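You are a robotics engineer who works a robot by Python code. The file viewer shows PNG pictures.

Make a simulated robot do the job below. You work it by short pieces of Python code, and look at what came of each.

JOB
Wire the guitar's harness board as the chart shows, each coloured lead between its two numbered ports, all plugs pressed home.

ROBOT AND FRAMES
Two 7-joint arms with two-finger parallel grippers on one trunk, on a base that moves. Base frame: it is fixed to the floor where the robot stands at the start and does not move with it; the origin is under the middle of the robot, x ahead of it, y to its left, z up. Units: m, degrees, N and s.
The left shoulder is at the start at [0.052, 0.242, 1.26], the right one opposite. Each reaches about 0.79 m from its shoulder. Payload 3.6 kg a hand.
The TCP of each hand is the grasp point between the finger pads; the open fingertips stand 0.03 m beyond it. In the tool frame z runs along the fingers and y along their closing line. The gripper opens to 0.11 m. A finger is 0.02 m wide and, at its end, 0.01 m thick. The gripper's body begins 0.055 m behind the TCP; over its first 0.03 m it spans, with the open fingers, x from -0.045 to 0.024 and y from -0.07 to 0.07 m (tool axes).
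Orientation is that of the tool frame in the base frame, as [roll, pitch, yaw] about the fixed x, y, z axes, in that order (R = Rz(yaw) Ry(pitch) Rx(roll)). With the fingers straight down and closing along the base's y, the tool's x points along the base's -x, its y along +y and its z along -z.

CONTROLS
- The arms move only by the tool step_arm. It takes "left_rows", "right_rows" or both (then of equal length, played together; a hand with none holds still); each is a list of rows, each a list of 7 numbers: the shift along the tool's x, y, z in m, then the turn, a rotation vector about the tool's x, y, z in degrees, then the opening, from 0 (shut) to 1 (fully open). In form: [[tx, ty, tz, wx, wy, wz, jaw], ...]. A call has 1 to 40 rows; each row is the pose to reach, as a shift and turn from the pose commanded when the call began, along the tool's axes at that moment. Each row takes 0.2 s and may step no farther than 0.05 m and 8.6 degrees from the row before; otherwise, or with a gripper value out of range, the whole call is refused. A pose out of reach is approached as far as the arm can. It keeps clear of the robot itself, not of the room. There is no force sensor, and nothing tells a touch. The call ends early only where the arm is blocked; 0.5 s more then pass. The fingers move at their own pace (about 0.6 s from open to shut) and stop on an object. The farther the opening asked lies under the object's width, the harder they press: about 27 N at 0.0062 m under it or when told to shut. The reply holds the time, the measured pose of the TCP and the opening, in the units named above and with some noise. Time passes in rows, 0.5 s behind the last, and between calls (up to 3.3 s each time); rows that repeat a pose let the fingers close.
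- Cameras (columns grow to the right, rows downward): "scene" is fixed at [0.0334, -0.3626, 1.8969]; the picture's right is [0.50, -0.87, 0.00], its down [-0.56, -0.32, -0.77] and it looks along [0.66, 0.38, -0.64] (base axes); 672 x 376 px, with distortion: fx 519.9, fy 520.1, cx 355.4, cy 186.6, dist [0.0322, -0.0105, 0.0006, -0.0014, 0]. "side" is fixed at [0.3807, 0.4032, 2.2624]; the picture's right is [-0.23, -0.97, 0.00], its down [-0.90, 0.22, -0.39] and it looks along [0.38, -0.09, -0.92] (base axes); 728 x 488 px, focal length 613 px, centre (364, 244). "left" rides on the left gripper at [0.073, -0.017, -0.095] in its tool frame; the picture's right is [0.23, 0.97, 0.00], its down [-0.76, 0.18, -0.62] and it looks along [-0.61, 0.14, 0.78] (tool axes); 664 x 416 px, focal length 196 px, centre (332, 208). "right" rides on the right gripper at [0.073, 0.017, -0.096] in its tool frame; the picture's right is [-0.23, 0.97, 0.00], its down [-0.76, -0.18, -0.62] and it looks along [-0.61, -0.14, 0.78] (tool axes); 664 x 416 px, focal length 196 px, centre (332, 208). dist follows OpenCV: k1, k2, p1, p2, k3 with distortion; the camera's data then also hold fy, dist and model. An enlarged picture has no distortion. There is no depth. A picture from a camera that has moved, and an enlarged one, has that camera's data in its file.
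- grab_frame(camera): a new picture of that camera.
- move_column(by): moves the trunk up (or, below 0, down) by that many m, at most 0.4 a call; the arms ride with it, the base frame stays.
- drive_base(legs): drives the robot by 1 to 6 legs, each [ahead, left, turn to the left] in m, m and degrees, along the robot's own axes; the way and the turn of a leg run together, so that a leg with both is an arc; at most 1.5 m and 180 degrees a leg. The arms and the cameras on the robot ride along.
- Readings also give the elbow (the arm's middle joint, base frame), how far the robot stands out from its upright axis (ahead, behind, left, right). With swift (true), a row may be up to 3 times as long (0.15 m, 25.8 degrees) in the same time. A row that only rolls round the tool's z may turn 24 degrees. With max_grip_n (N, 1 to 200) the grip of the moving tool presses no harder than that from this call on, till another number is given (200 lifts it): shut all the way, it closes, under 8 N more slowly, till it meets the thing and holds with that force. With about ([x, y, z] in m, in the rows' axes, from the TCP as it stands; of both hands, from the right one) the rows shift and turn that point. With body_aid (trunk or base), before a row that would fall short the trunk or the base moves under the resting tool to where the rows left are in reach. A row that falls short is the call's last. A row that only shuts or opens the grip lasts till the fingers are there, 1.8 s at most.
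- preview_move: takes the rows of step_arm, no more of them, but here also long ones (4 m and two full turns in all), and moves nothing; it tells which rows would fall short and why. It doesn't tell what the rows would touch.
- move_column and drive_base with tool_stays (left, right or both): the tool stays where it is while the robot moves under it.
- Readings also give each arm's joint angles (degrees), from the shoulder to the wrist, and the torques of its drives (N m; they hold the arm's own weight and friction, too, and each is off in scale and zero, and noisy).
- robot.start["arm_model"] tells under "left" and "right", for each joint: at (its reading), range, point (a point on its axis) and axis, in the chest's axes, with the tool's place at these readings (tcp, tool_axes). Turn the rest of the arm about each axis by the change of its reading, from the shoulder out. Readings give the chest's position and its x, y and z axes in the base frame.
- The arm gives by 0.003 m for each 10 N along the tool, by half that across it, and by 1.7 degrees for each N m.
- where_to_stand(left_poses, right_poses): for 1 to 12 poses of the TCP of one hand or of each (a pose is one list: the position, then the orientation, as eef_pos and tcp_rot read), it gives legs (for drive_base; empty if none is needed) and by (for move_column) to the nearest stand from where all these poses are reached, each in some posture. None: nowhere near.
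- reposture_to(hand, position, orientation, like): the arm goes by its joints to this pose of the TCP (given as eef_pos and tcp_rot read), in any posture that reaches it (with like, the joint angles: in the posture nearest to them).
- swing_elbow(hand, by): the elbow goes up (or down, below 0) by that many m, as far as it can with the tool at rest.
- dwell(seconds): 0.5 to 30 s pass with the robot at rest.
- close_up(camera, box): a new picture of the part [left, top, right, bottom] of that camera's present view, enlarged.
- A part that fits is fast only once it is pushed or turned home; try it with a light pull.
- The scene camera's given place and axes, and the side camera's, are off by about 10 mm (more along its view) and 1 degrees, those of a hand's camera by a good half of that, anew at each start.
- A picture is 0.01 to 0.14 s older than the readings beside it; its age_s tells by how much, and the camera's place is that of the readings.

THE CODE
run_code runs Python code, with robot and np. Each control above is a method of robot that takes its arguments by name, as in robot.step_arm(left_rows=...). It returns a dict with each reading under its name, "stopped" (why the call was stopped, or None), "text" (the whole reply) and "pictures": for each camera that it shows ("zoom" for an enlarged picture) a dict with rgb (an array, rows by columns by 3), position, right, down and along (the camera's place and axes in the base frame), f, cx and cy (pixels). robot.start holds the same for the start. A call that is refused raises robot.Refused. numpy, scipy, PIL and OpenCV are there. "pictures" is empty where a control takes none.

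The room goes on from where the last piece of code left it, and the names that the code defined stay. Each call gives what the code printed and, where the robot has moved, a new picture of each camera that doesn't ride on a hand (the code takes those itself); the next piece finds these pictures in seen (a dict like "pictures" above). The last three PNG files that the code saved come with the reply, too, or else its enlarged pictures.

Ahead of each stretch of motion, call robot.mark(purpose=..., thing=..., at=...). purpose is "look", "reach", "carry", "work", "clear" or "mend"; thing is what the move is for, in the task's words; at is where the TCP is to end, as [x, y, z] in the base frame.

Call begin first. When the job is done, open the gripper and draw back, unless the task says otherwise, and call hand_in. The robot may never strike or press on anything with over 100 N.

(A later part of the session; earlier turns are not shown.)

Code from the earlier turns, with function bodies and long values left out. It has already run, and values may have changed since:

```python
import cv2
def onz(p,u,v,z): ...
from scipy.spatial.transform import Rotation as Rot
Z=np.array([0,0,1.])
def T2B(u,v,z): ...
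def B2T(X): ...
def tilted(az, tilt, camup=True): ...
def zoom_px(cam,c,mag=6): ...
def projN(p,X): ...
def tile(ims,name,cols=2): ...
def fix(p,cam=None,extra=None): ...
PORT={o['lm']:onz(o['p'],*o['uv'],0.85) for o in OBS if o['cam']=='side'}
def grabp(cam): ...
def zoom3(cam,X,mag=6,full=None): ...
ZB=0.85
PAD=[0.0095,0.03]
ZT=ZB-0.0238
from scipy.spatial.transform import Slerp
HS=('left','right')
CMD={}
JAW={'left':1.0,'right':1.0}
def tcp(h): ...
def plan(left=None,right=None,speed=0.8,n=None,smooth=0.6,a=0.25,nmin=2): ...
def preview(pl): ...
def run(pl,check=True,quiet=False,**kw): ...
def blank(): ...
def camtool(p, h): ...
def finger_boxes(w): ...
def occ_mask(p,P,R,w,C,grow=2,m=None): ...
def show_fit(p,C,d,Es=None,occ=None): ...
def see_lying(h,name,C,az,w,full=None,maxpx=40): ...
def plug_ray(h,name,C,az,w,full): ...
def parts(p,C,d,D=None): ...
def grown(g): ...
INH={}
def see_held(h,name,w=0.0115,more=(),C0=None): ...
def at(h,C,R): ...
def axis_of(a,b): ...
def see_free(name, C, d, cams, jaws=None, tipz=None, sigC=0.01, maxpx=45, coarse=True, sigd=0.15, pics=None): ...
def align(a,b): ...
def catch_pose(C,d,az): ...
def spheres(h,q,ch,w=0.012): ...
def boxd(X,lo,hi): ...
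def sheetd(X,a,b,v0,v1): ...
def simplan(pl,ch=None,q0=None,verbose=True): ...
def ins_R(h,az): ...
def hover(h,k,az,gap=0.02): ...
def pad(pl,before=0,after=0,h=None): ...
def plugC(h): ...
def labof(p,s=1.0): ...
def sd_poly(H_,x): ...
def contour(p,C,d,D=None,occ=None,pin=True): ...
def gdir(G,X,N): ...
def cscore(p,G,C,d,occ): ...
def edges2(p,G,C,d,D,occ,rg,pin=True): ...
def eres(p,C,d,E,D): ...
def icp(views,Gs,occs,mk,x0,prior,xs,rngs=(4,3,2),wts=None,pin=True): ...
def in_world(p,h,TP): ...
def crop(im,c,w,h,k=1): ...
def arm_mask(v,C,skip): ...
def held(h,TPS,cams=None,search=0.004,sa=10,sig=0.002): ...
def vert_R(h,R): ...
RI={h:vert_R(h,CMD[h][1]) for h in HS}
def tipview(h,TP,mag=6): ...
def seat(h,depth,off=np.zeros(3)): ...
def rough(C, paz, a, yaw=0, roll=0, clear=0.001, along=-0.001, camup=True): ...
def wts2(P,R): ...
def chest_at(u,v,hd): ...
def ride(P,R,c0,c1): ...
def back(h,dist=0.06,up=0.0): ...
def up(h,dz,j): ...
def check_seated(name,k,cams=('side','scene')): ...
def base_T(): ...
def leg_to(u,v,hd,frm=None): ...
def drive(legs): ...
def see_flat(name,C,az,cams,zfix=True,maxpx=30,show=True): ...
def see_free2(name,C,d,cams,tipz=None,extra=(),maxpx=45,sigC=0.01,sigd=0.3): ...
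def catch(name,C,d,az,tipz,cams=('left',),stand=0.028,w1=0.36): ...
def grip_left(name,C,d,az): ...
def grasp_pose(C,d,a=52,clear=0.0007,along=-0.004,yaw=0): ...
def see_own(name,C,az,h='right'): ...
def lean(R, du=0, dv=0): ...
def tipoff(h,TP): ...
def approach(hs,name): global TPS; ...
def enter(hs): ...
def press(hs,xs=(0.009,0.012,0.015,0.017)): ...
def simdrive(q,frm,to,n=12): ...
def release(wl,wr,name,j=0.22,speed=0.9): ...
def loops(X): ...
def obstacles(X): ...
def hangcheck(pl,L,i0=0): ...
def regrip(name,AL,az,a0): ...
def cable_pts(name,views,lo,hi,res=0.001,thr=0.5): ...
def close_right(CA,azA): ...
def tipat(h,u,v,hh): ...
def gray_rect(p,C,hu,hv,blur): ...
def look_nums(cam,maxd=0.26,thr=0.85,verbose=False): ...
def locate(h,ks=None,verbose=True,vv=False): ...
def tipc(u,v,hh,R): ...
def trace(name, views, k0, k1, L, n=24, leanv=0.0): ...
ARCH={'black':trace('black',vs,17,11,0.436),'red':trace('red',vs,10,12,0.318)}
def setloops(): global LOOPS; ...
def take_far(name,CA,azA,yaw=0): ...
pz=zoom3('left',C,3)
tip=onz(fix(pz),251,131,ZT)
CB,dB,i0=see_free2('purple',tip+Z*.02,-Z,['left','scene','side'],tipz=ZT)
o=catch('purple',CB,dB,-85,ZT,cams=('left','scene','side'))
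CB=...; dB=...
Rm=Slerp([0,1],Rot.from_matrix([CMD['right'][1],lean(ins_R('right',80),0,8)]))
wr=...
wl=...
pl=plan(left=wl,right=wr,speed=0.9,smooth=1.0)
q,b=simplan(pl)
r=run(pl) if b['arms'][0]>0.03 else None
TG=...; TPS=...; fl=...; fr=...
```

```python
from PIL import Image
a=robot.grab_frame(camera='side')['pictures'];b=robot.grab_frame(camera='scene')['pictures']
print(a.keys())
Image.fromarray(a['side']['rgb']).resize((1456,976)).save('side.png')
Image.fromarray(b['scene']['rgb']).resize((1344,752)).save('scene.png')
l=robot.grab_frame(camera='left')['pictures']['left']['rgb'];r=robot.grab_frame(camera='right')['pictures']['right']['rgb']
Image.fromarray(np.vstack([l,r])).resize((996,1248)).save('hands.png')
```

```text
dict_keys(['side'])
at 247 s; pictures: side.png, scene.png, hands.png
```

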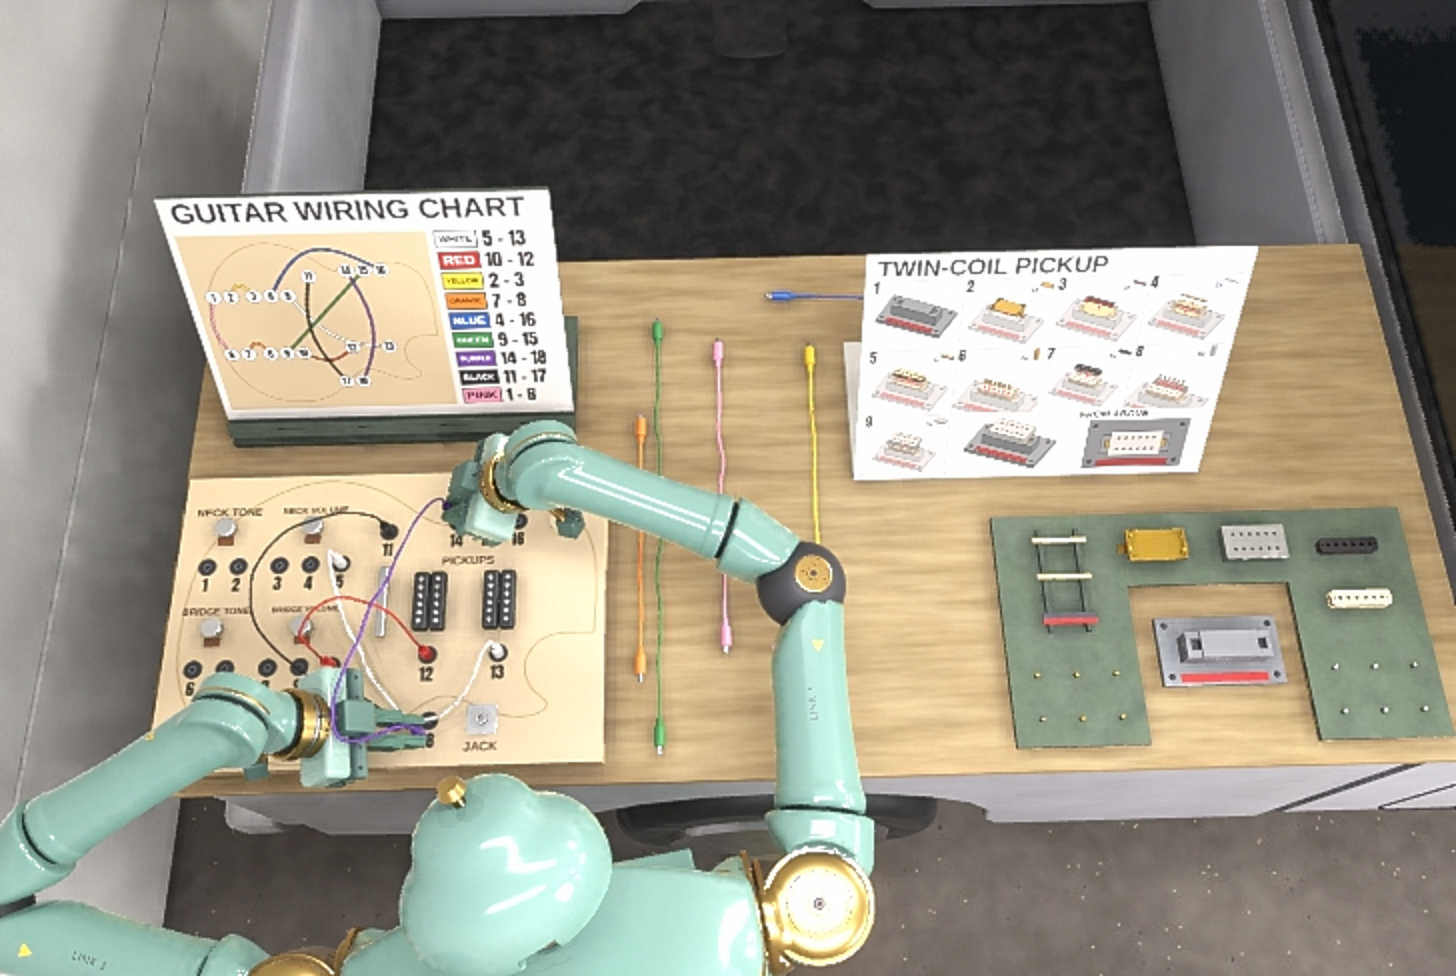

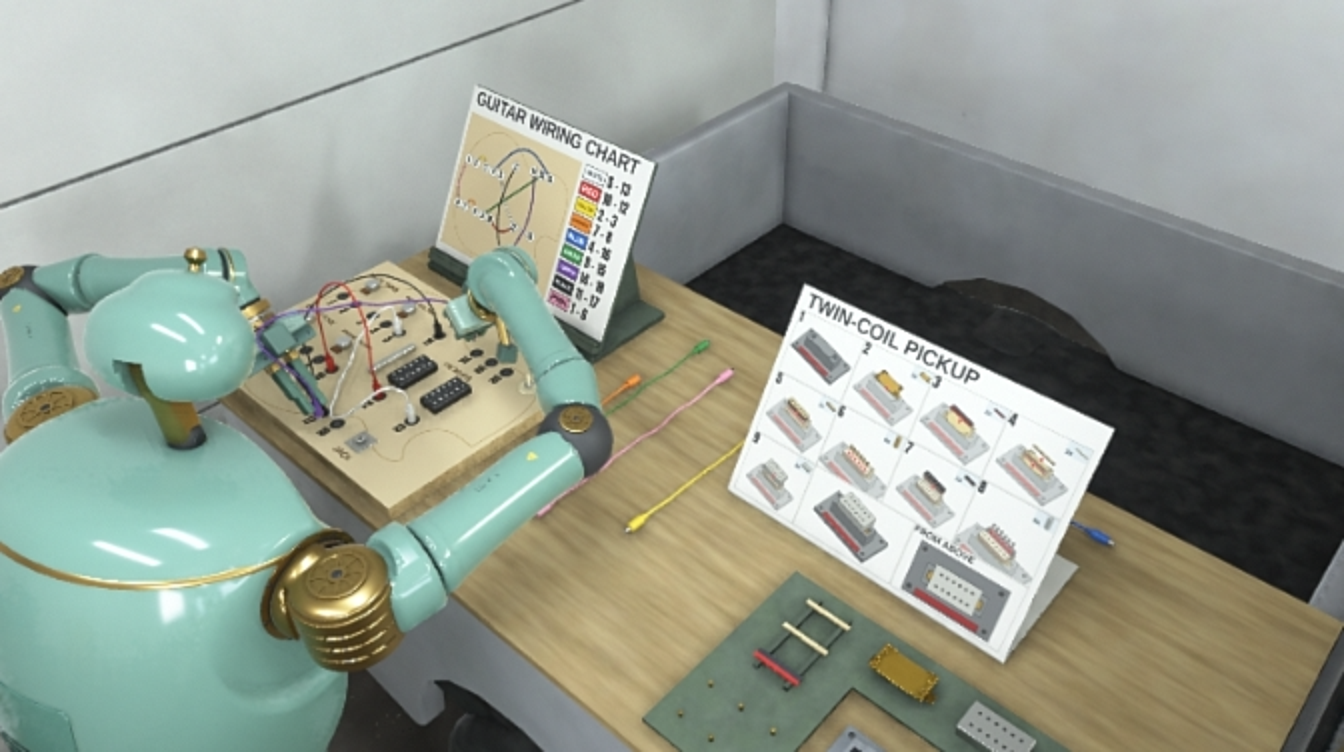

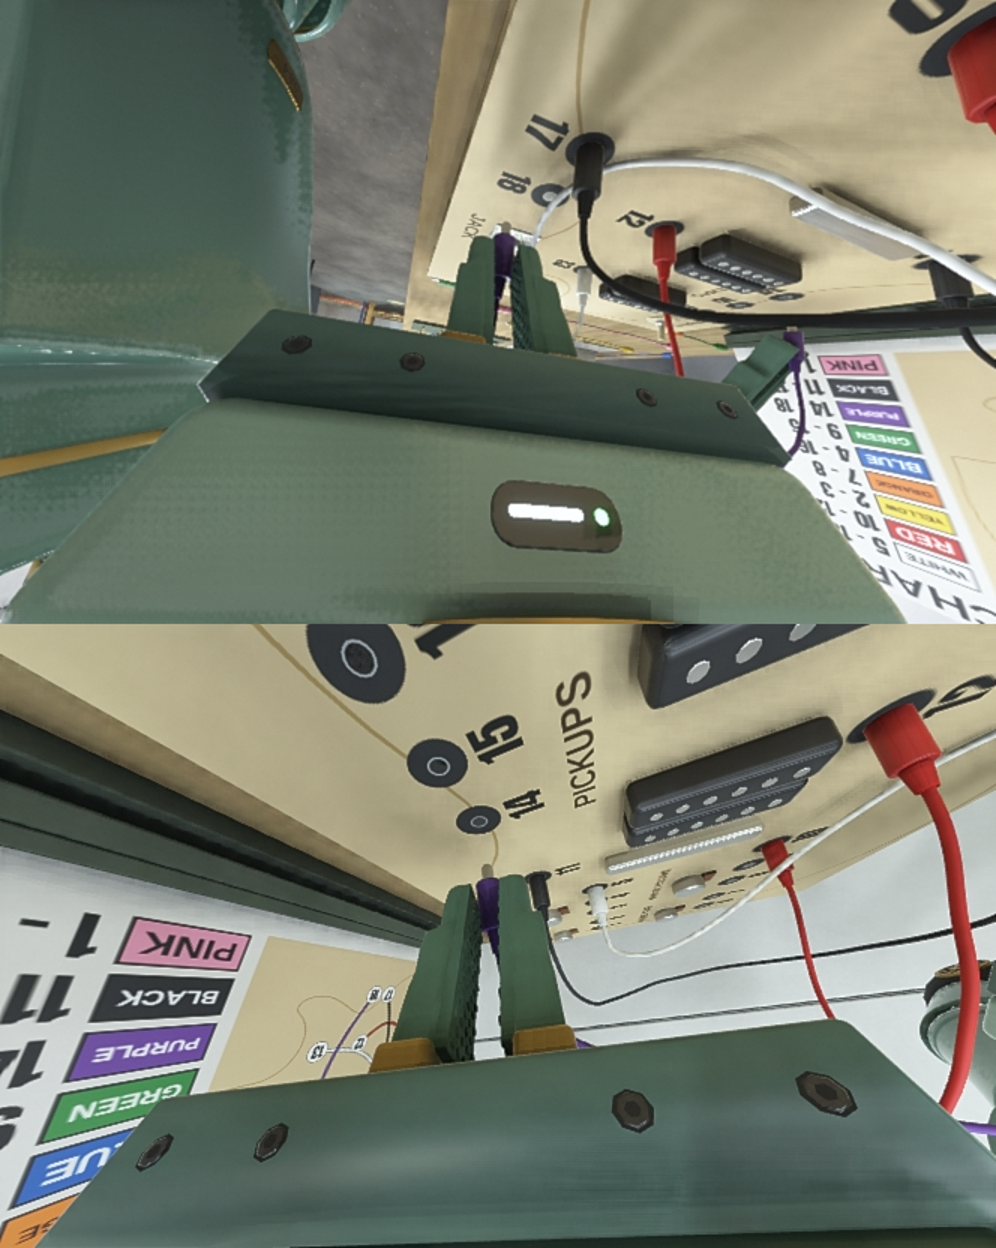

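```python
INH['left']=fl;INH['right']=fr
for h in HS:CMD[h]=TPS[h];RI[h]=vert_R(h,CMD[h][1])
p18=B2T(PORT[18]);print(p18)
pl=plan(left=[tipat('left',0.566,p18[1],0.0035),seat('left',-0.002)],right=[seat('right',-0.002)],n=6)
for i,(P,R,j) in enumerate(pl['left']):print(np.round(tipoff('left',(P,R)),1))
simplan(pl)
robot.mark(purpose='work',thing='purple lead: press plugs into ports 18 and 14',at=list(seat('left',0.010)[0]))
r=run(pl,quiet=True)
for h in HS:TPS[h]=locate(h)
ims=[tipview(h,TPS[h]) for h in HS]
Image.fromarray(np.hstack(ims)).save('tips.png')
```

```text
[0.5866 0.7943 0.902 ]
[-21.7  -0.5  20.1]
[-20.8  -0.3  12. ]
[-17.7  -0.1   5.7]
[-10.9  -0.    3.1]
[-2.7 -0.   2.2]
[0. 0. 2.]
rows 6 {'l-loops': (-0.01, 'body', 4), 'r-loops': (0.073, 'finger', 0)}
   left [110  67 -80 134 137 -74  -6] err 0.0002 margin (6, 4) elbow [0.39 1.16 1.05]
   right [108  15 -79  78 114 -76  13] err 0.0 margin (38, 2) elbow [0.68 0.38 1.04]
   plug distance [0.26 0.26 0.25 0.25 0.24 0.23]
left marks p14 12 17 18 jack | maxres 0.4 vs cmd [-1.12 -0.37 -1.01]
right marks p14 p15 p16 14 15 pickups | maxres 0.9 vs cmd [ 0.32 -0.53 -0.07]
left tip vs port [-0.91 -0.48  1.05] lean [ 0.2 -0.2]
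right tip vs port [ 0.43 -0.53  1.93] lean [ 0.2 -0. ]
at 249 s; pictures: scene, side, tips.png
```

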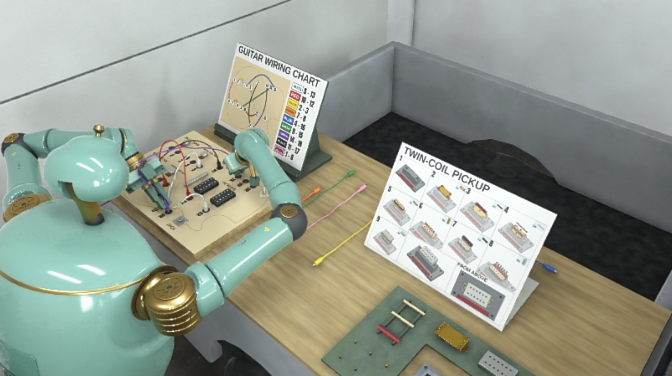

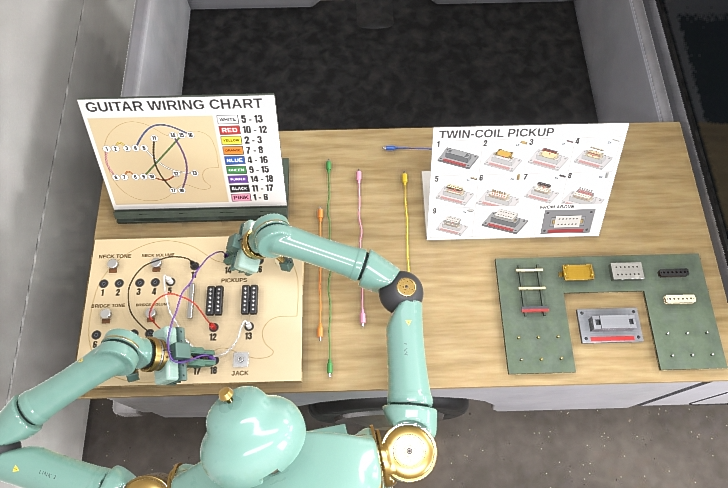

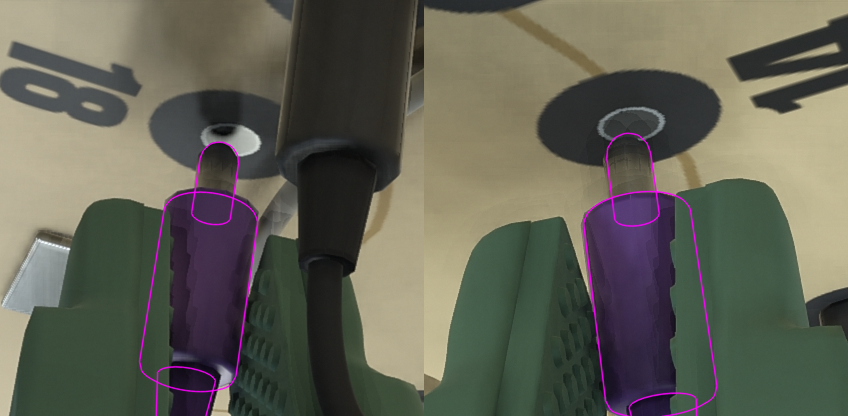

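```python
C=PORT[18]+Z*0.012
ims=[]
for cam in ('side','scene'):
    p=zoom3(cam,C);v=fix(p);k=3
    im=cv2.resize(v['rgb'],None,fx=k,fy=k,interpolation=cv2.INTER_CUBIC);ims.append(crop(im,projN(v,C)*k,600,600))
full=in_world(grabp('right'),'right',TPS['right']);print(projN(full,C))
Image.fromarray(np.hstack(ims)).save('a.png')
full=in_world(grabp('left'),'left',TPS['left']);v=zoom_px('left',projN(full,C)+[15,0],4)
Image.fromarray(v['rgb']).resize((1328,832)).save('b.png')
```

```text
[884.1506  38.132 ]
at 249 s; pictures: a.png, b.png
```

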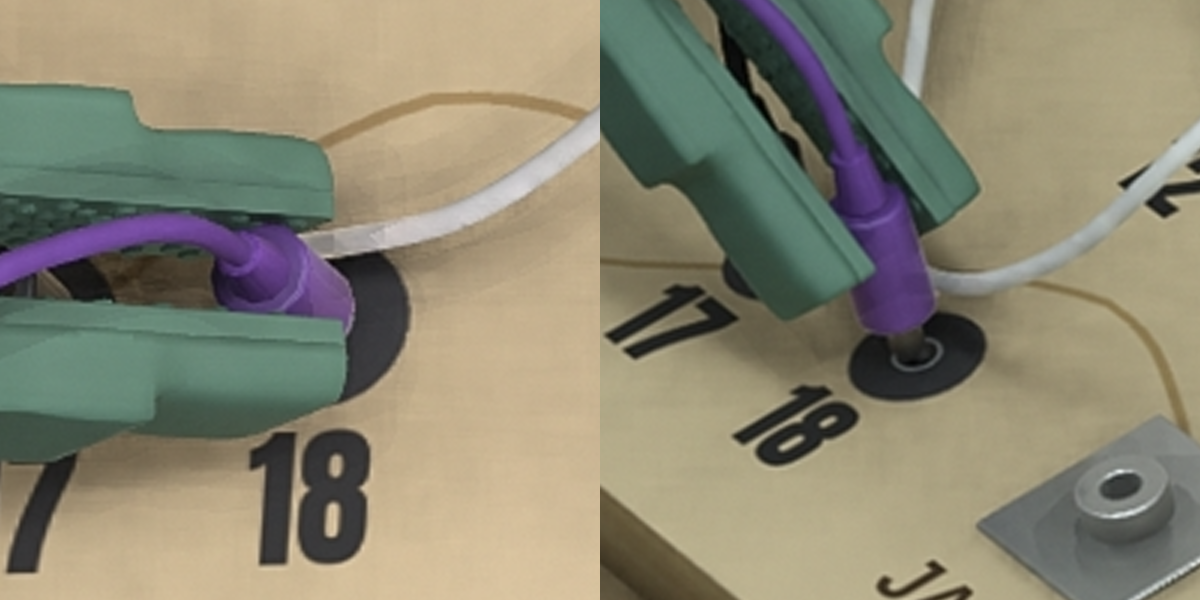

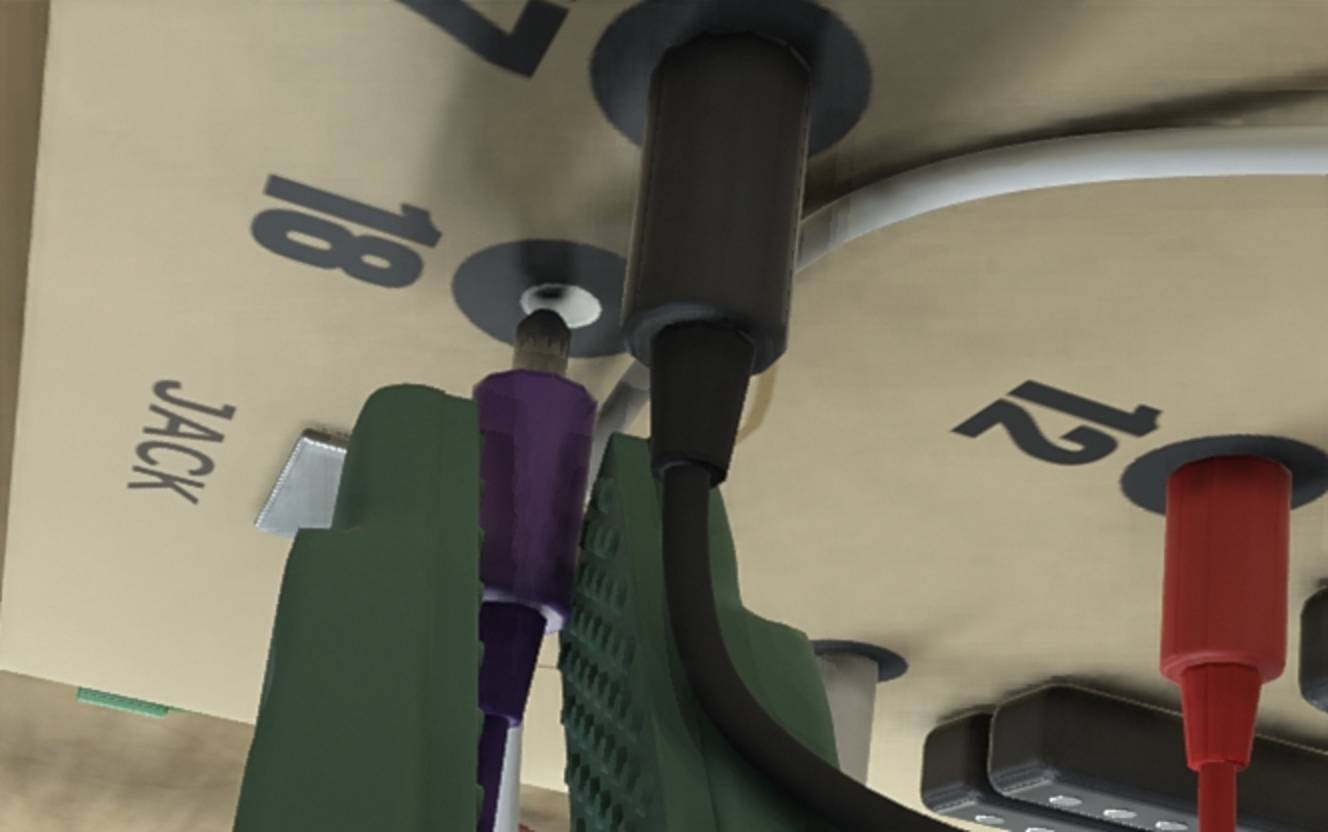

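```python
ims=enter(['left','right'])
C=PORT[18]+Z*0.012
v=fix(zoom3('scene',C));im=cv2.resize(v['rgb'],None,fx=3,fy=3,interpolation=cv2.INTER_CUBIC)
Image.fromarray(np.hstack(ims+[crop(im,projN(v,C)*3,500,416)])).save('tips.png')
```

```text
left marks p14 12 17 18 jack | maxres 0.2 vs cmd [0.04 0.23 2.99]
right marks p9 p14 p15 p16 5 11 14 15 pickups | maxres 0.8 vs cmd [-0.5   0.31  3.31]
left tip vs port [ 0.15  0.21 -3.  ] lean [ 0.1 -0. ]
right tip vs port [-0.29  0.47 -2.6 ] lean [0.3 0.2]
at 251 s; pictures: scene, side, tips.png
```

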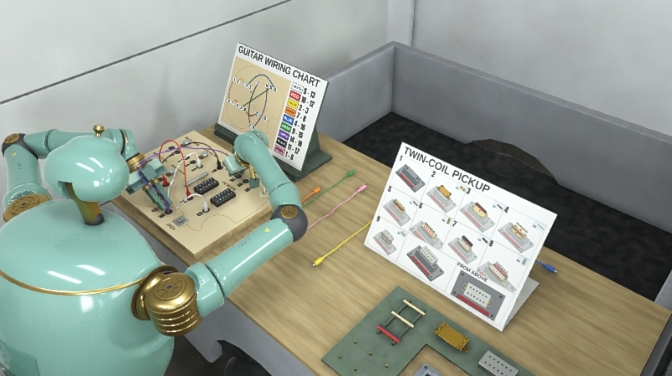

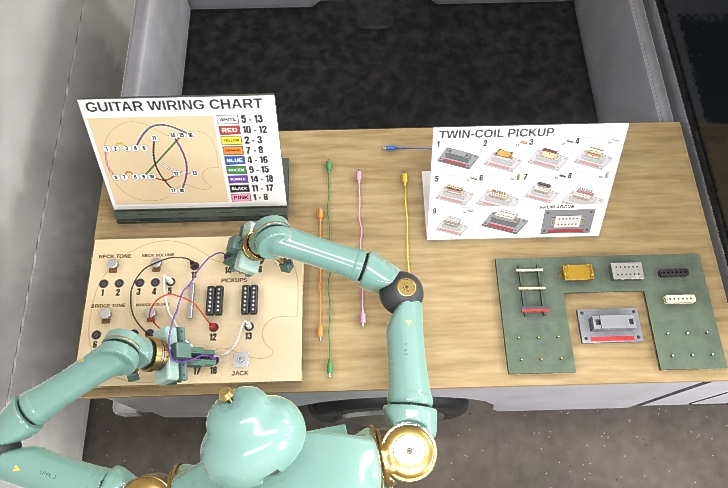

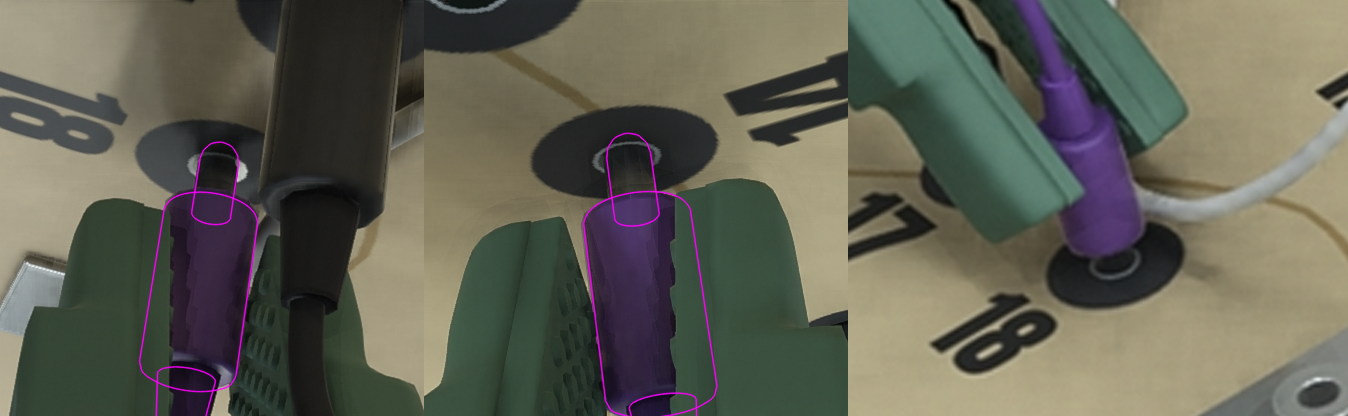

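```python
ims=press(['left','right'])
v=fix(zoom3('scene',C));im=cv2.resize(v['rgb'],None,fx=3,fy=3,interpolation=cv2.INTER_CUBIC)
Image.fromarray(np.hstack(ims+[crop(im,projN(v,C)*3,500,416)])).save('tips.png')
```

```text
left marks 12 17 jack | maxres 0.6 vs cmd [-0.13  0.13  7.3 ]
right marks p9 p15 p16 11 14 15 pickups | maxres 0.6 vs cmd [-0.71 -0.16  6.55]
left tip vs port [ 0.12  0.02 -9.64] lean [ 0.3 -0.1]
right tip vs port [ -0.24   0.5  -10.09] lean [0.5 0.9]
at 252 s; pictures: scene, side, tips.png
```

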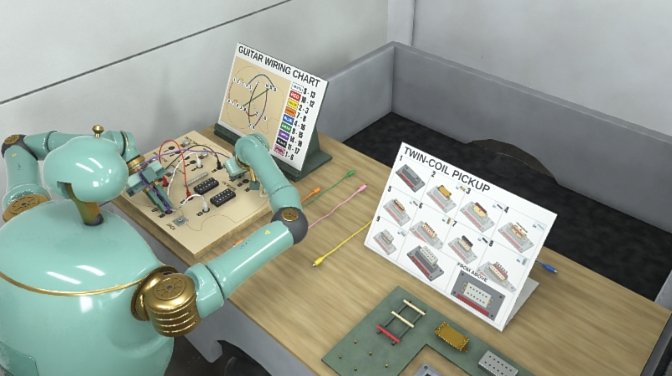

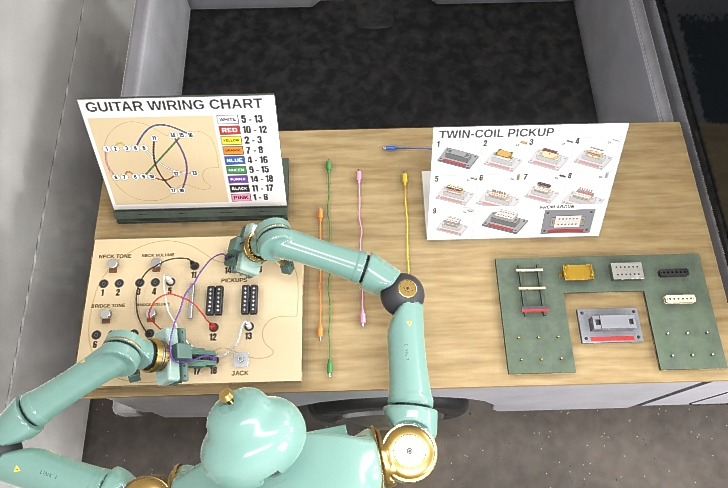

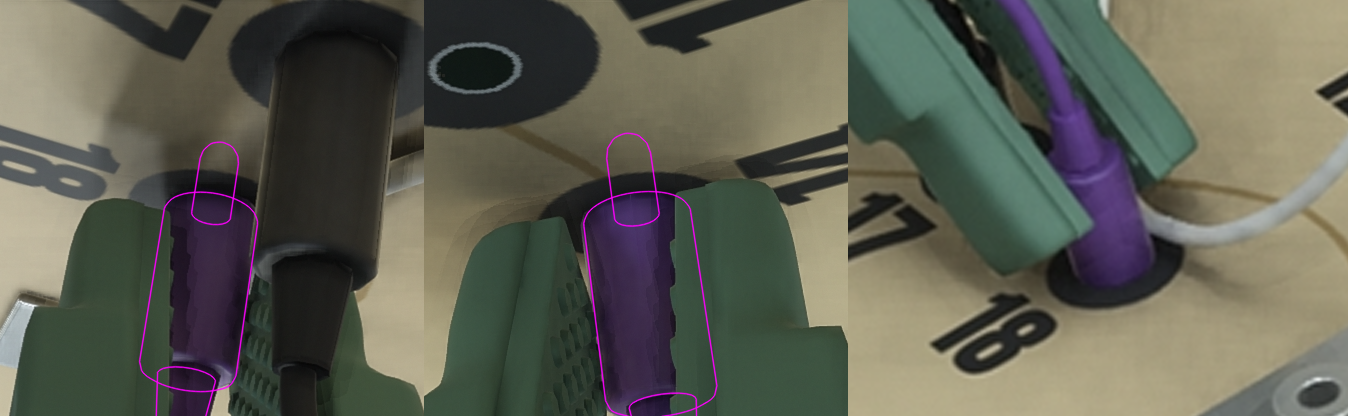

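```python
robot.mark(purpose='work',thing='purple lead: light pull on both plugs',at=list(seat('left',0.0082)[0]))
ims=press(['left','right'],(0.012,0.0082))
v=fix(zoom3('scene',C));im=cv2.resize(v['rgb'],None,fx=3,fy=3,interpolation=cv2.INTER_CUBIC)
Image.fromarray(np.hstack(ims+[crop(im,projN(v,C)*3,500,416)])).save('tips.png')
```

```text
left marks p14 12 17 18 jack | maxres 0.4 vs cmd [ 0.19 -0.36  0.05]
right marks p9 p15 p16 11 14 15 pickups | maxres 0.8 vs cmd [-0.11  0.6  -1.66]
left tip vs port [ 0.02  0.12 -8.37] lean [-0.2  0.6]
right tip vs port [ -0.27   0.35 -10.  ] lean [-0.2 -0.3]
at 253 s; pictures: scene, side, tips.png
```

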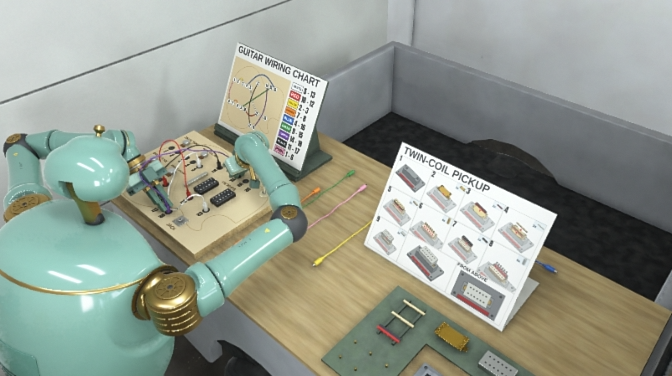

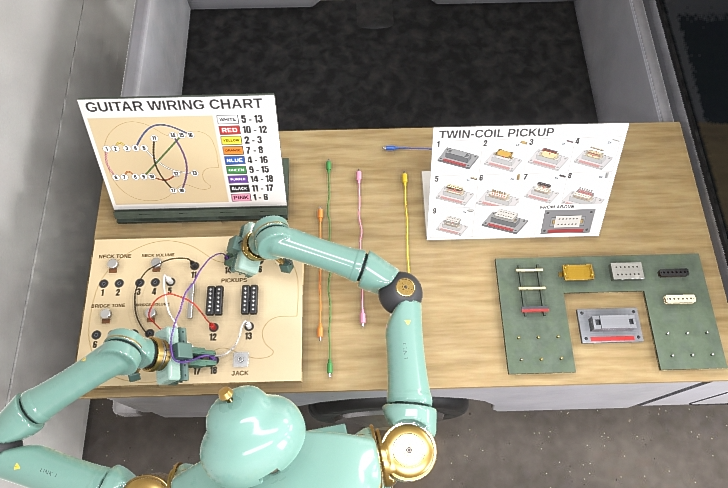

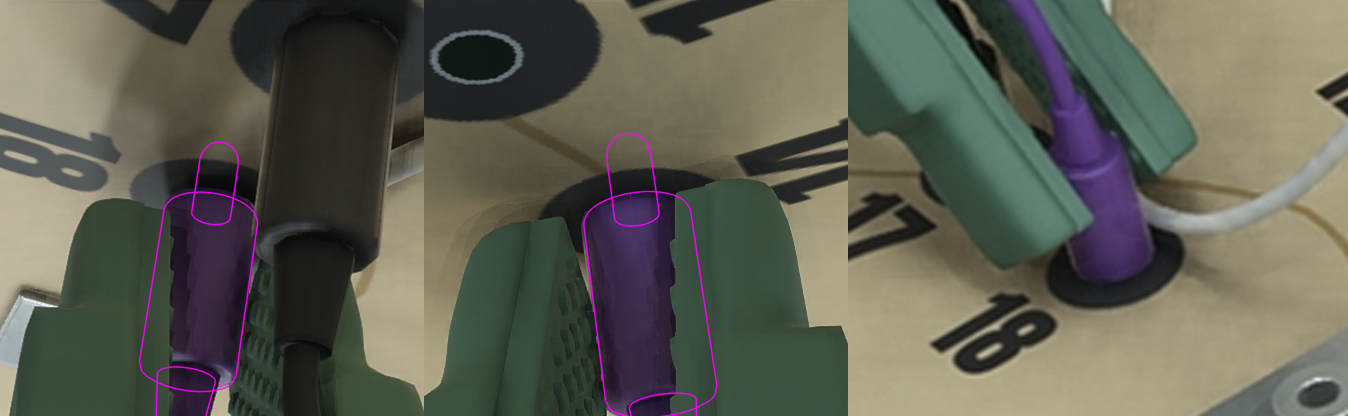

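```python
print(PAD,ARCH.keys())
C=T2B(0.61,0.765,ZB+0.012);ims=[];VW=[]
for cam in ('side','scene'):
    v=fix(zoom3(cam,C));VW.append(v);im=cv2.resize(v['rgb'],None,fx=2,fy=2,interpolation=cv2.INTER_CUBIC);ims.append(crop(im,projN(v,C)*2,700,700))
Image.fromarray(np.hstack(ims)).save('a.png')
```

```text
[np.float64(0.009428885240359723), np.float64(0.028812351558672858)] dict_keys(['black', 'red'])
at 253 s; pictures: a.png
```

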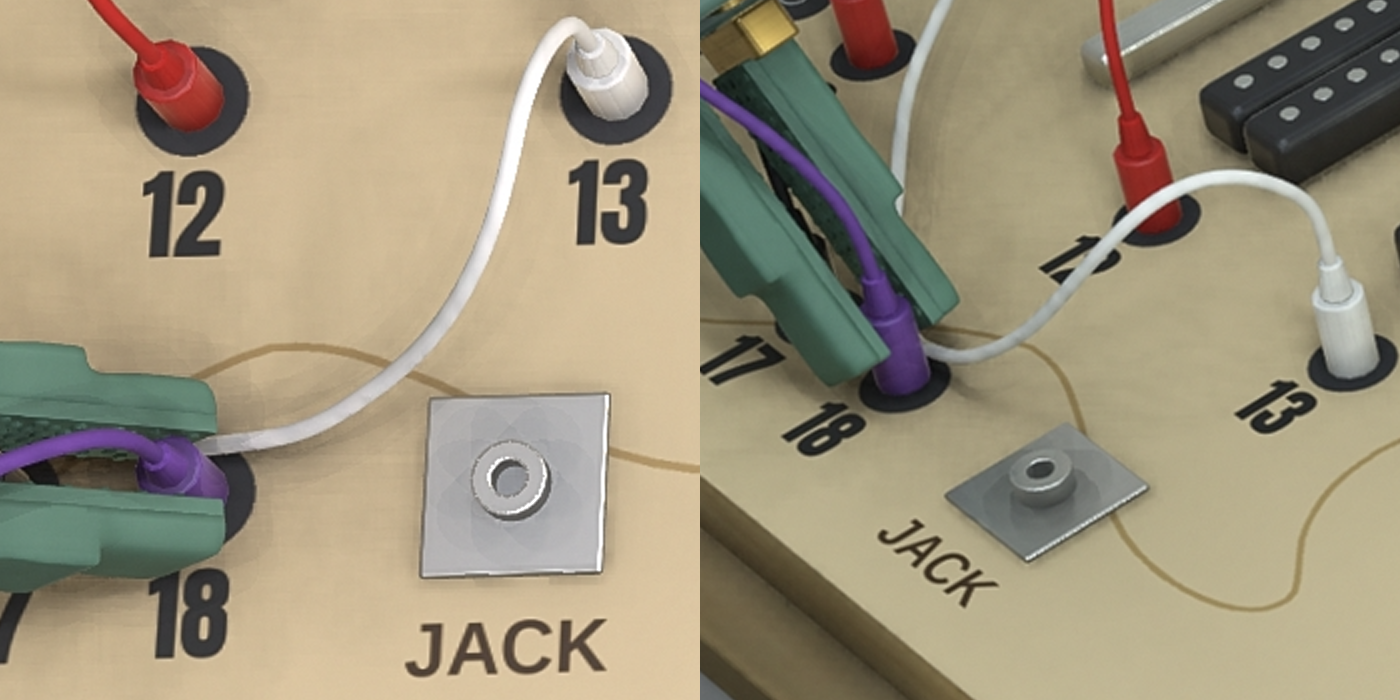

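```python
def rayof(v,uv):
    d=v['along']+v['right']*(uv[0]-v['cx'])/v['f']+v['down']*(uv[1]-v['cy'])/v['f'];return v['position'],d/np.linalg.norm(d)
def tri2(r1,r2):
    (a,da),(b,db)=r1,r2;t=np.linalg.lstsq(np.c_[da,-db],b-a,rcond=None)[0];p,q=a+da*t[0],b+db*t[1];return (p+q)/2,np.linalg.norm(p-q)
def uncrop(v,C,k,w,h,pts):return (np.array(pts,float)-[w/2,h/2])/k+projN(v,C)
def polytri(v1,p1,v2,p2):
    s=np.linspace(0,len(p2)-1,400);q=np.stack([np.interp(s,np.arange(len(p2)),p2[:,k]) for k in(0,1)],1);out=[]
    for a in p1:
        c=[tri2(rayof(v1,a),rayof(v2,b)) for b in q];P,e=min(c,key=lambda x:x[1]);out.append(np.r_[B2T(P),e])
    return np.array(out)
p1=uncrop(VW[0],C,2,700,700,[(215,446),(260,440),(300,430),(350,406),(400,368),(445,318),(485,250),(515,150),(540,55)])
p2=uncrop(VW[1],C,2,700,700,[(225,348),(260,356),(300,350),(335,325),(370,285),(410,240),(460,198),(520,176),(580,190),(620,225)])
o=polytri(VW[0],p1,VW[1],p2);o[:,2]-=ZB;print(np.round(o,4))
P,e=tri2(rayof(VW[0],uncrop(VW[0],C,2,700,700,[(509,476)])[0]),rayof(VW[1],uncrop(VW[1],C,2,700,700,[(341,469)])[0]));print('jack',np.round(B2T(P)-[0,0,ZB],4),e)
```

```text
[[0.5936 0.7895 0.0086 0.0001]
 [0.5936 0.7804 0.0127 0.    ]
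 [0.5943 0.7722 0.0169 0.    ]
 [0.5973 0.7621 0.0224 0.0001]
 [0.6014 0.7511 0.0333 0.    ]
 [0.607  0.7405 0.0475 0.    ]
 [0.6156 0.731  0.0619 0.    ]
 [0.6318 0.725  0.0695 0.0001]
 [0.652  0.7235 0.0589 0.    ]]
jack [0.5866 0.7353 0.0083] 4.078342125273662e-05
at 253 s; pictures: none, as the robot has not moved
```

```python
Rp=tilted(100,38,False)
Pb,Rb=back('right',0.028,0.004)
W=[(Pb,Rb,0.22),(T2B(0.79,0.70,1.03),tilted(85,38,False),0.15),(T2B(0.60,0.715,1.04),Rp,0.0),(*tipc(0.574,0.755,0.05,Rp),0.0),(*tipc(0.576,0.768,0.016,Rp),0.0,2)]
pl=plan(right=W,speed=0.9);q,b=simplan(pl);print(preview(pl))
for P,R,j in pl['right']:print(np.round(B2T(P+R[:,2]*PAD[1]),3),round(j,2))
```

```text
rows 14 {'r-chart': (0.098, 'finger', 0), 'r-loops': (0.052, 'finger', 13), 'arms': (0.006, 'finger', 'finger', 13)}
   right [111  19 -81 122 108 -70  34] err 0.0001 margin (22, 4) elbow [0.68 0.36 1.05]
every row is in reach
[0.82  0.77  0.916] 0.02
[0.817 0.761 0.931] 0.09
[0.809 0.745 0.959] 0.17
[0.792 0.728 0.99 ] 0.16
[0.761 0.721 1.006] 0.13
[0.72  0.723 1.011] 0.09
[0.677 0.727 1.013] 0.06
[0.635 0.73  1.014] 0.03
[0.601 0.737 1.003] 0.01
[0.583 0.747 0.974] 0.0
[0.576 0.758 0.946] 0.0
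[0.576 0.764 0.928] 0.0
[0.576 0.767 0.92 ] 0.0
[0.576 0.768 0.918] 0.0
at 253 s; pictures: scene, side
```

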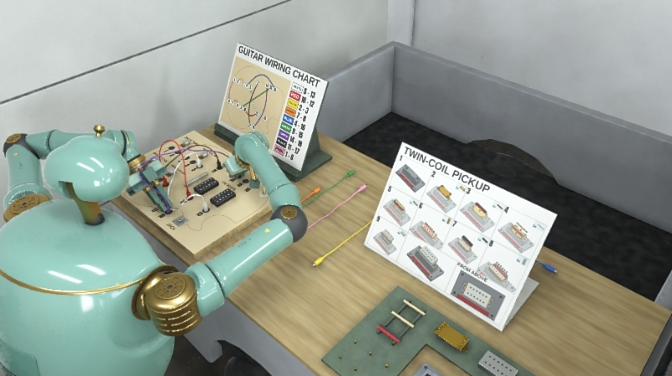

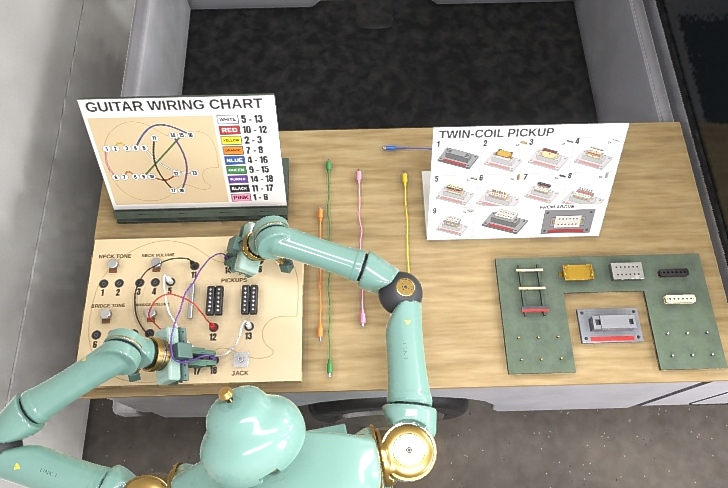

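```python
JAW['right']=0.22;CMD['right']=(CMD['right'][0]-Z*0.001,CMD['right'][1])
W=[(Pb,Rb,0.22),(T2B(0.79,0.70,1.03),tilted(85,38,False),0.15),(T2B(0.60,0.715,1.04),Rp,0.0),(*tipc(0.573,0.755,0.05,Rp),0.0),(*tipc(0.574,0.768,0.014,Rp),0.0,2),(*tipc(0.604,0.768,0.014,Rp),0.0,3)]
pl=plan(right=W,speed=0.9);pl['right']=[(*CMD['right'],0.22)]*2+pl['right'];CMD['right']=(CMD['right'][0]+Z*0.001,CMD['right'][1])
print([tuple(np.round(B2T(P+R[:,2]*PAD[1]),3)) for P,R,j in pl['right'][-8:]])
robot.mark(purpose='mend',thing='white lead: hold its cable back from port 18',at=list(W[-1][0]))
r=run(pl)
C=T2B(0.60,0.78,ZB+0.012);ims=[]
for cam in ('side','scene'):
    v=fix(zoom3(cam,C));im=cv2.resize(v['rgb'],None,fx=2,fy=2,interpolation=cv2.INTER_CUBIC);ims.append(crop(im,projN(v,C)*2,600,600))
Image.fromarray(np.hstack(ims)).save('a.png')
Image.fromarray(np.hstack([grabp('left')['rgb'],grabp('right')['rgb']])).save('b.png')
```

```text
[(np.float64(0.597), np.float64(0.738), np.float64(0.999)), (np.float64(0.58), np.float64(0.75), np.float64(0.968)), (np.float64(0.575), np.float64(0.76), np.float64(0.939)), (np.float64(0.578), np.float64(0.766), np.float64(0.922)), (np.float64(0.588), np.float64(0.768), np.float64(0.917)), (np.float64(0.598), np.float64(0.768), np.float64(0.916)), (np.float64(0.603), np.float64(0.768), np.float64(0.916)), (np.float64(0.604), np.float64(0.768), np.float64(0.916))]
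right [0.6068 0.7534 0.9412] (np.float64(100.0), np.float64(38.1)) w 0.0003 dev [-0.3  2.9  2.5] mm 0.20 deg q [110  20 -81 117 110 -71  28] el [0.68 0.36 1.05]
at 257 s; pictures: scene, side, a.png, b.png
```

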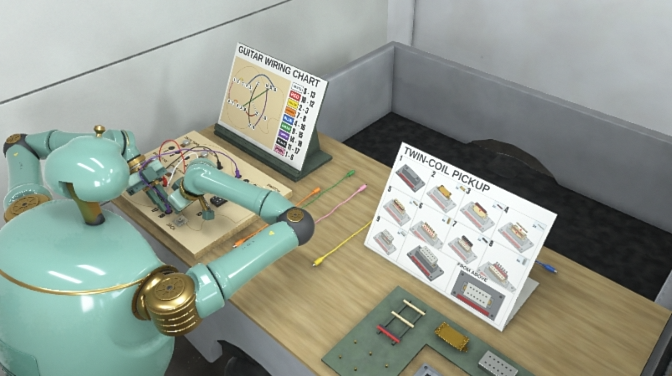

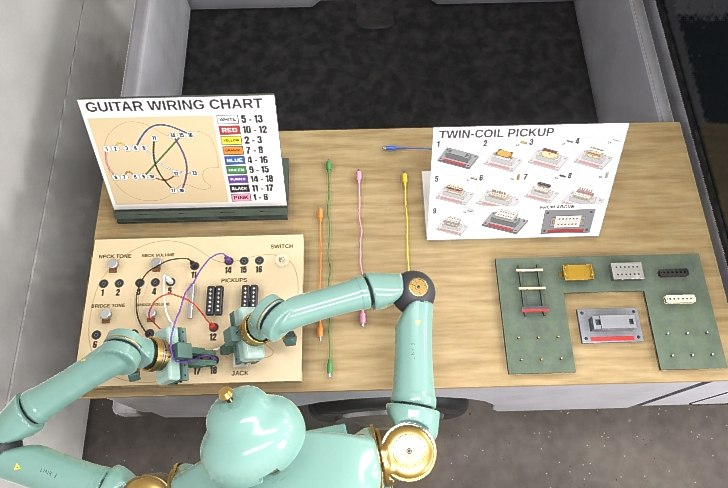

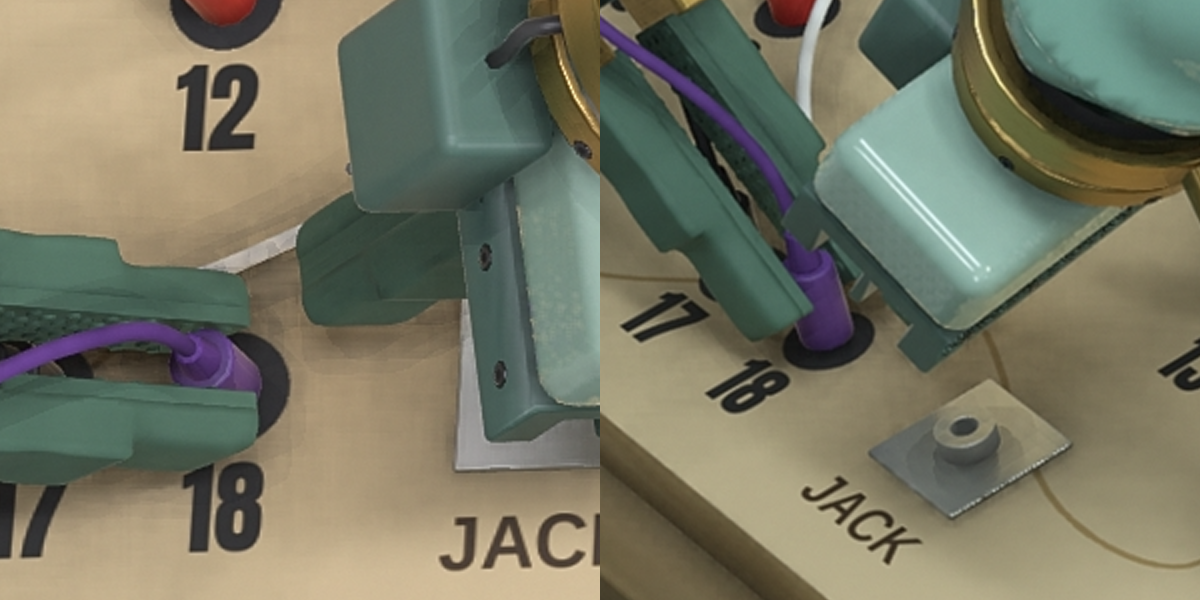

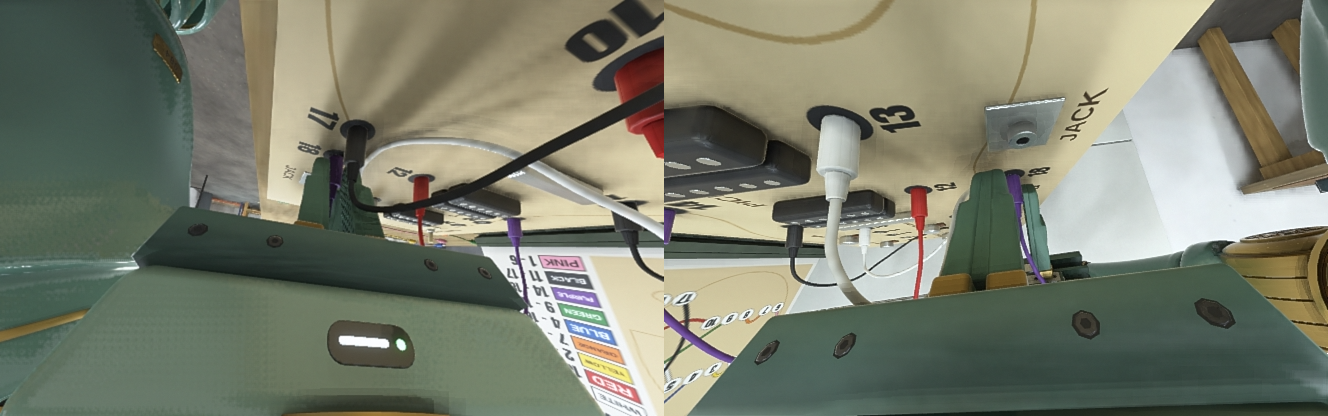

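```python
robot.mark(purpose='mend',thing='purple lead: lift plug clear of port 18 and press it home again',at=list(seat('left',0.010)[0]))
pl=plan(left=[seat('left',-0.002)],right=[(*tipc(0.613,0.769,0.013,Rp),0.0)],n=4)
r=run(pl,quiet=True)
TPS['left']=locate('left');TPS['right']=tcp('right');fl,i1=held('left',TPS)
ims=[]
for cam in ('side','scene'):
    v=fix(zoom3(cam,C));im=cv2.resize(v['rgb'],None,fx=2,fy=2,interpolation=cv2.INTER_CUBIC);ims.append(crop(im,projN(v,C)*2,500,416))
Image.fromarray(np.hstack(ims+[tipview('left',TPS['left'])])).save('a.png')
Image.fromarray(np.hstack(i1)).save('b.png')
```

```text
left marks p14 p18 12 17 18 jack | maxres 0.4 vs cmd [ 0.26 -0.07  2.16]
left held: own view [0.38 0.24] 37.6 all [ 0.02 -0.44] 38.5 c [-0.3  0.1 28.7] ['left', 'right', 'side', 'scene'] [57, 36, 34, 31] rms 0.61 sd [0.08 0.09] 0.5
left tip vs port [ 0.27 -0.13  4.19] lean [ 0.  -0.1]
at 258 s; pictures: scene, side, a.png, b.png
```

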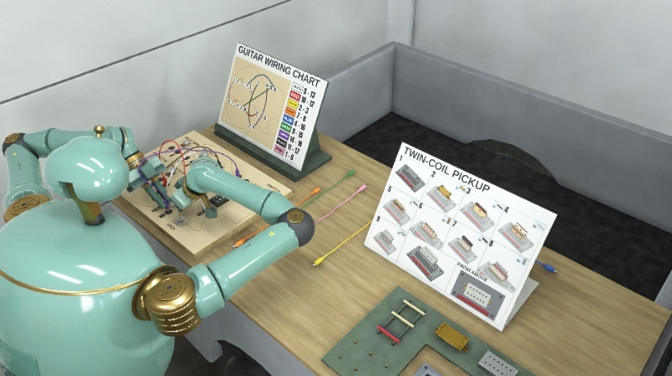

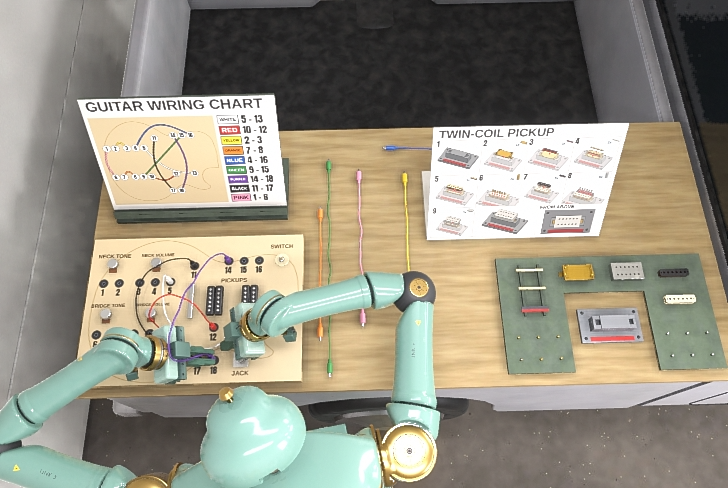

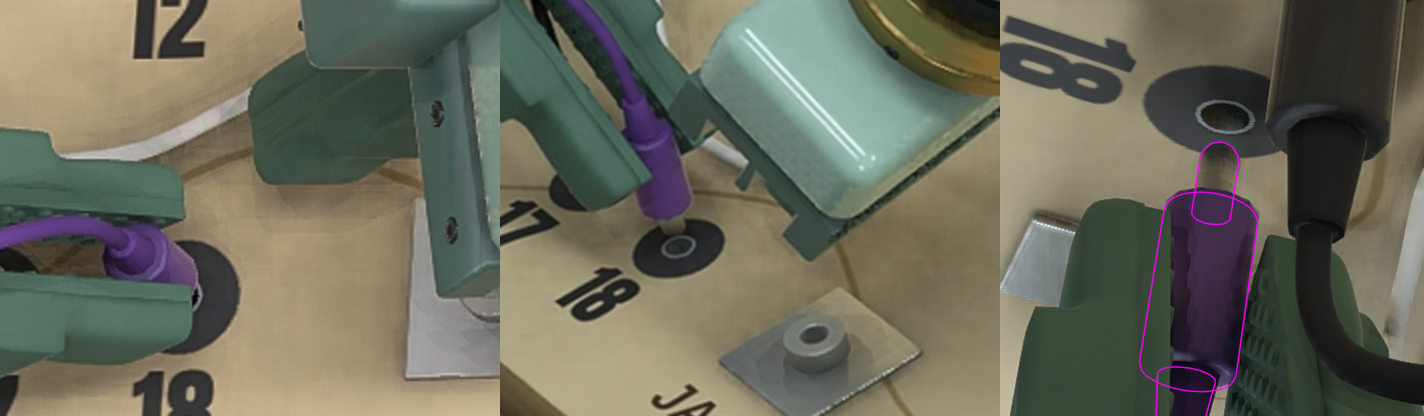

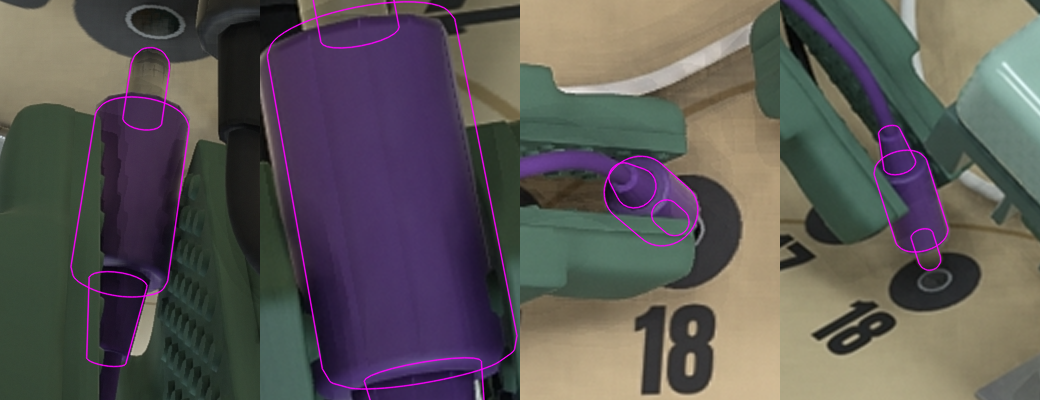

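```python
CMD['left']=TPS['left']
i0=press(['left'],(-0.001,0.001,0.0035,0.006,0.009,0.012,0.015,0.018))
t=tipoff('left',TPS['left'])
if t[2]<-9:
    robot.mark(purpose='work',thing='purple lead: light pull on plug 18',at=list(seat('left',0.0082)[0]))
    i0+=press(['left'],(0.012,0.0080))
Image.fromarray(np.hstack(i0)).save('tips.png')
```

```text
left marks 12 17 18 jack | maxres 0.4 vs cmd [-0.06  0.24  7.96]
left tip vs port [ 0.43 -0.45 -9.71] lean [ 0.6 -0.9]
left marks p14 12 17 18 jack | maxres 0.7 vs cmd [-0.06 -0.27 -1.76]
left tip vs port [ 0.03 -0.29 -9.75] lean [ 0.1 -0. ]
at 261 s; pictures: scene, side, tips.png
```

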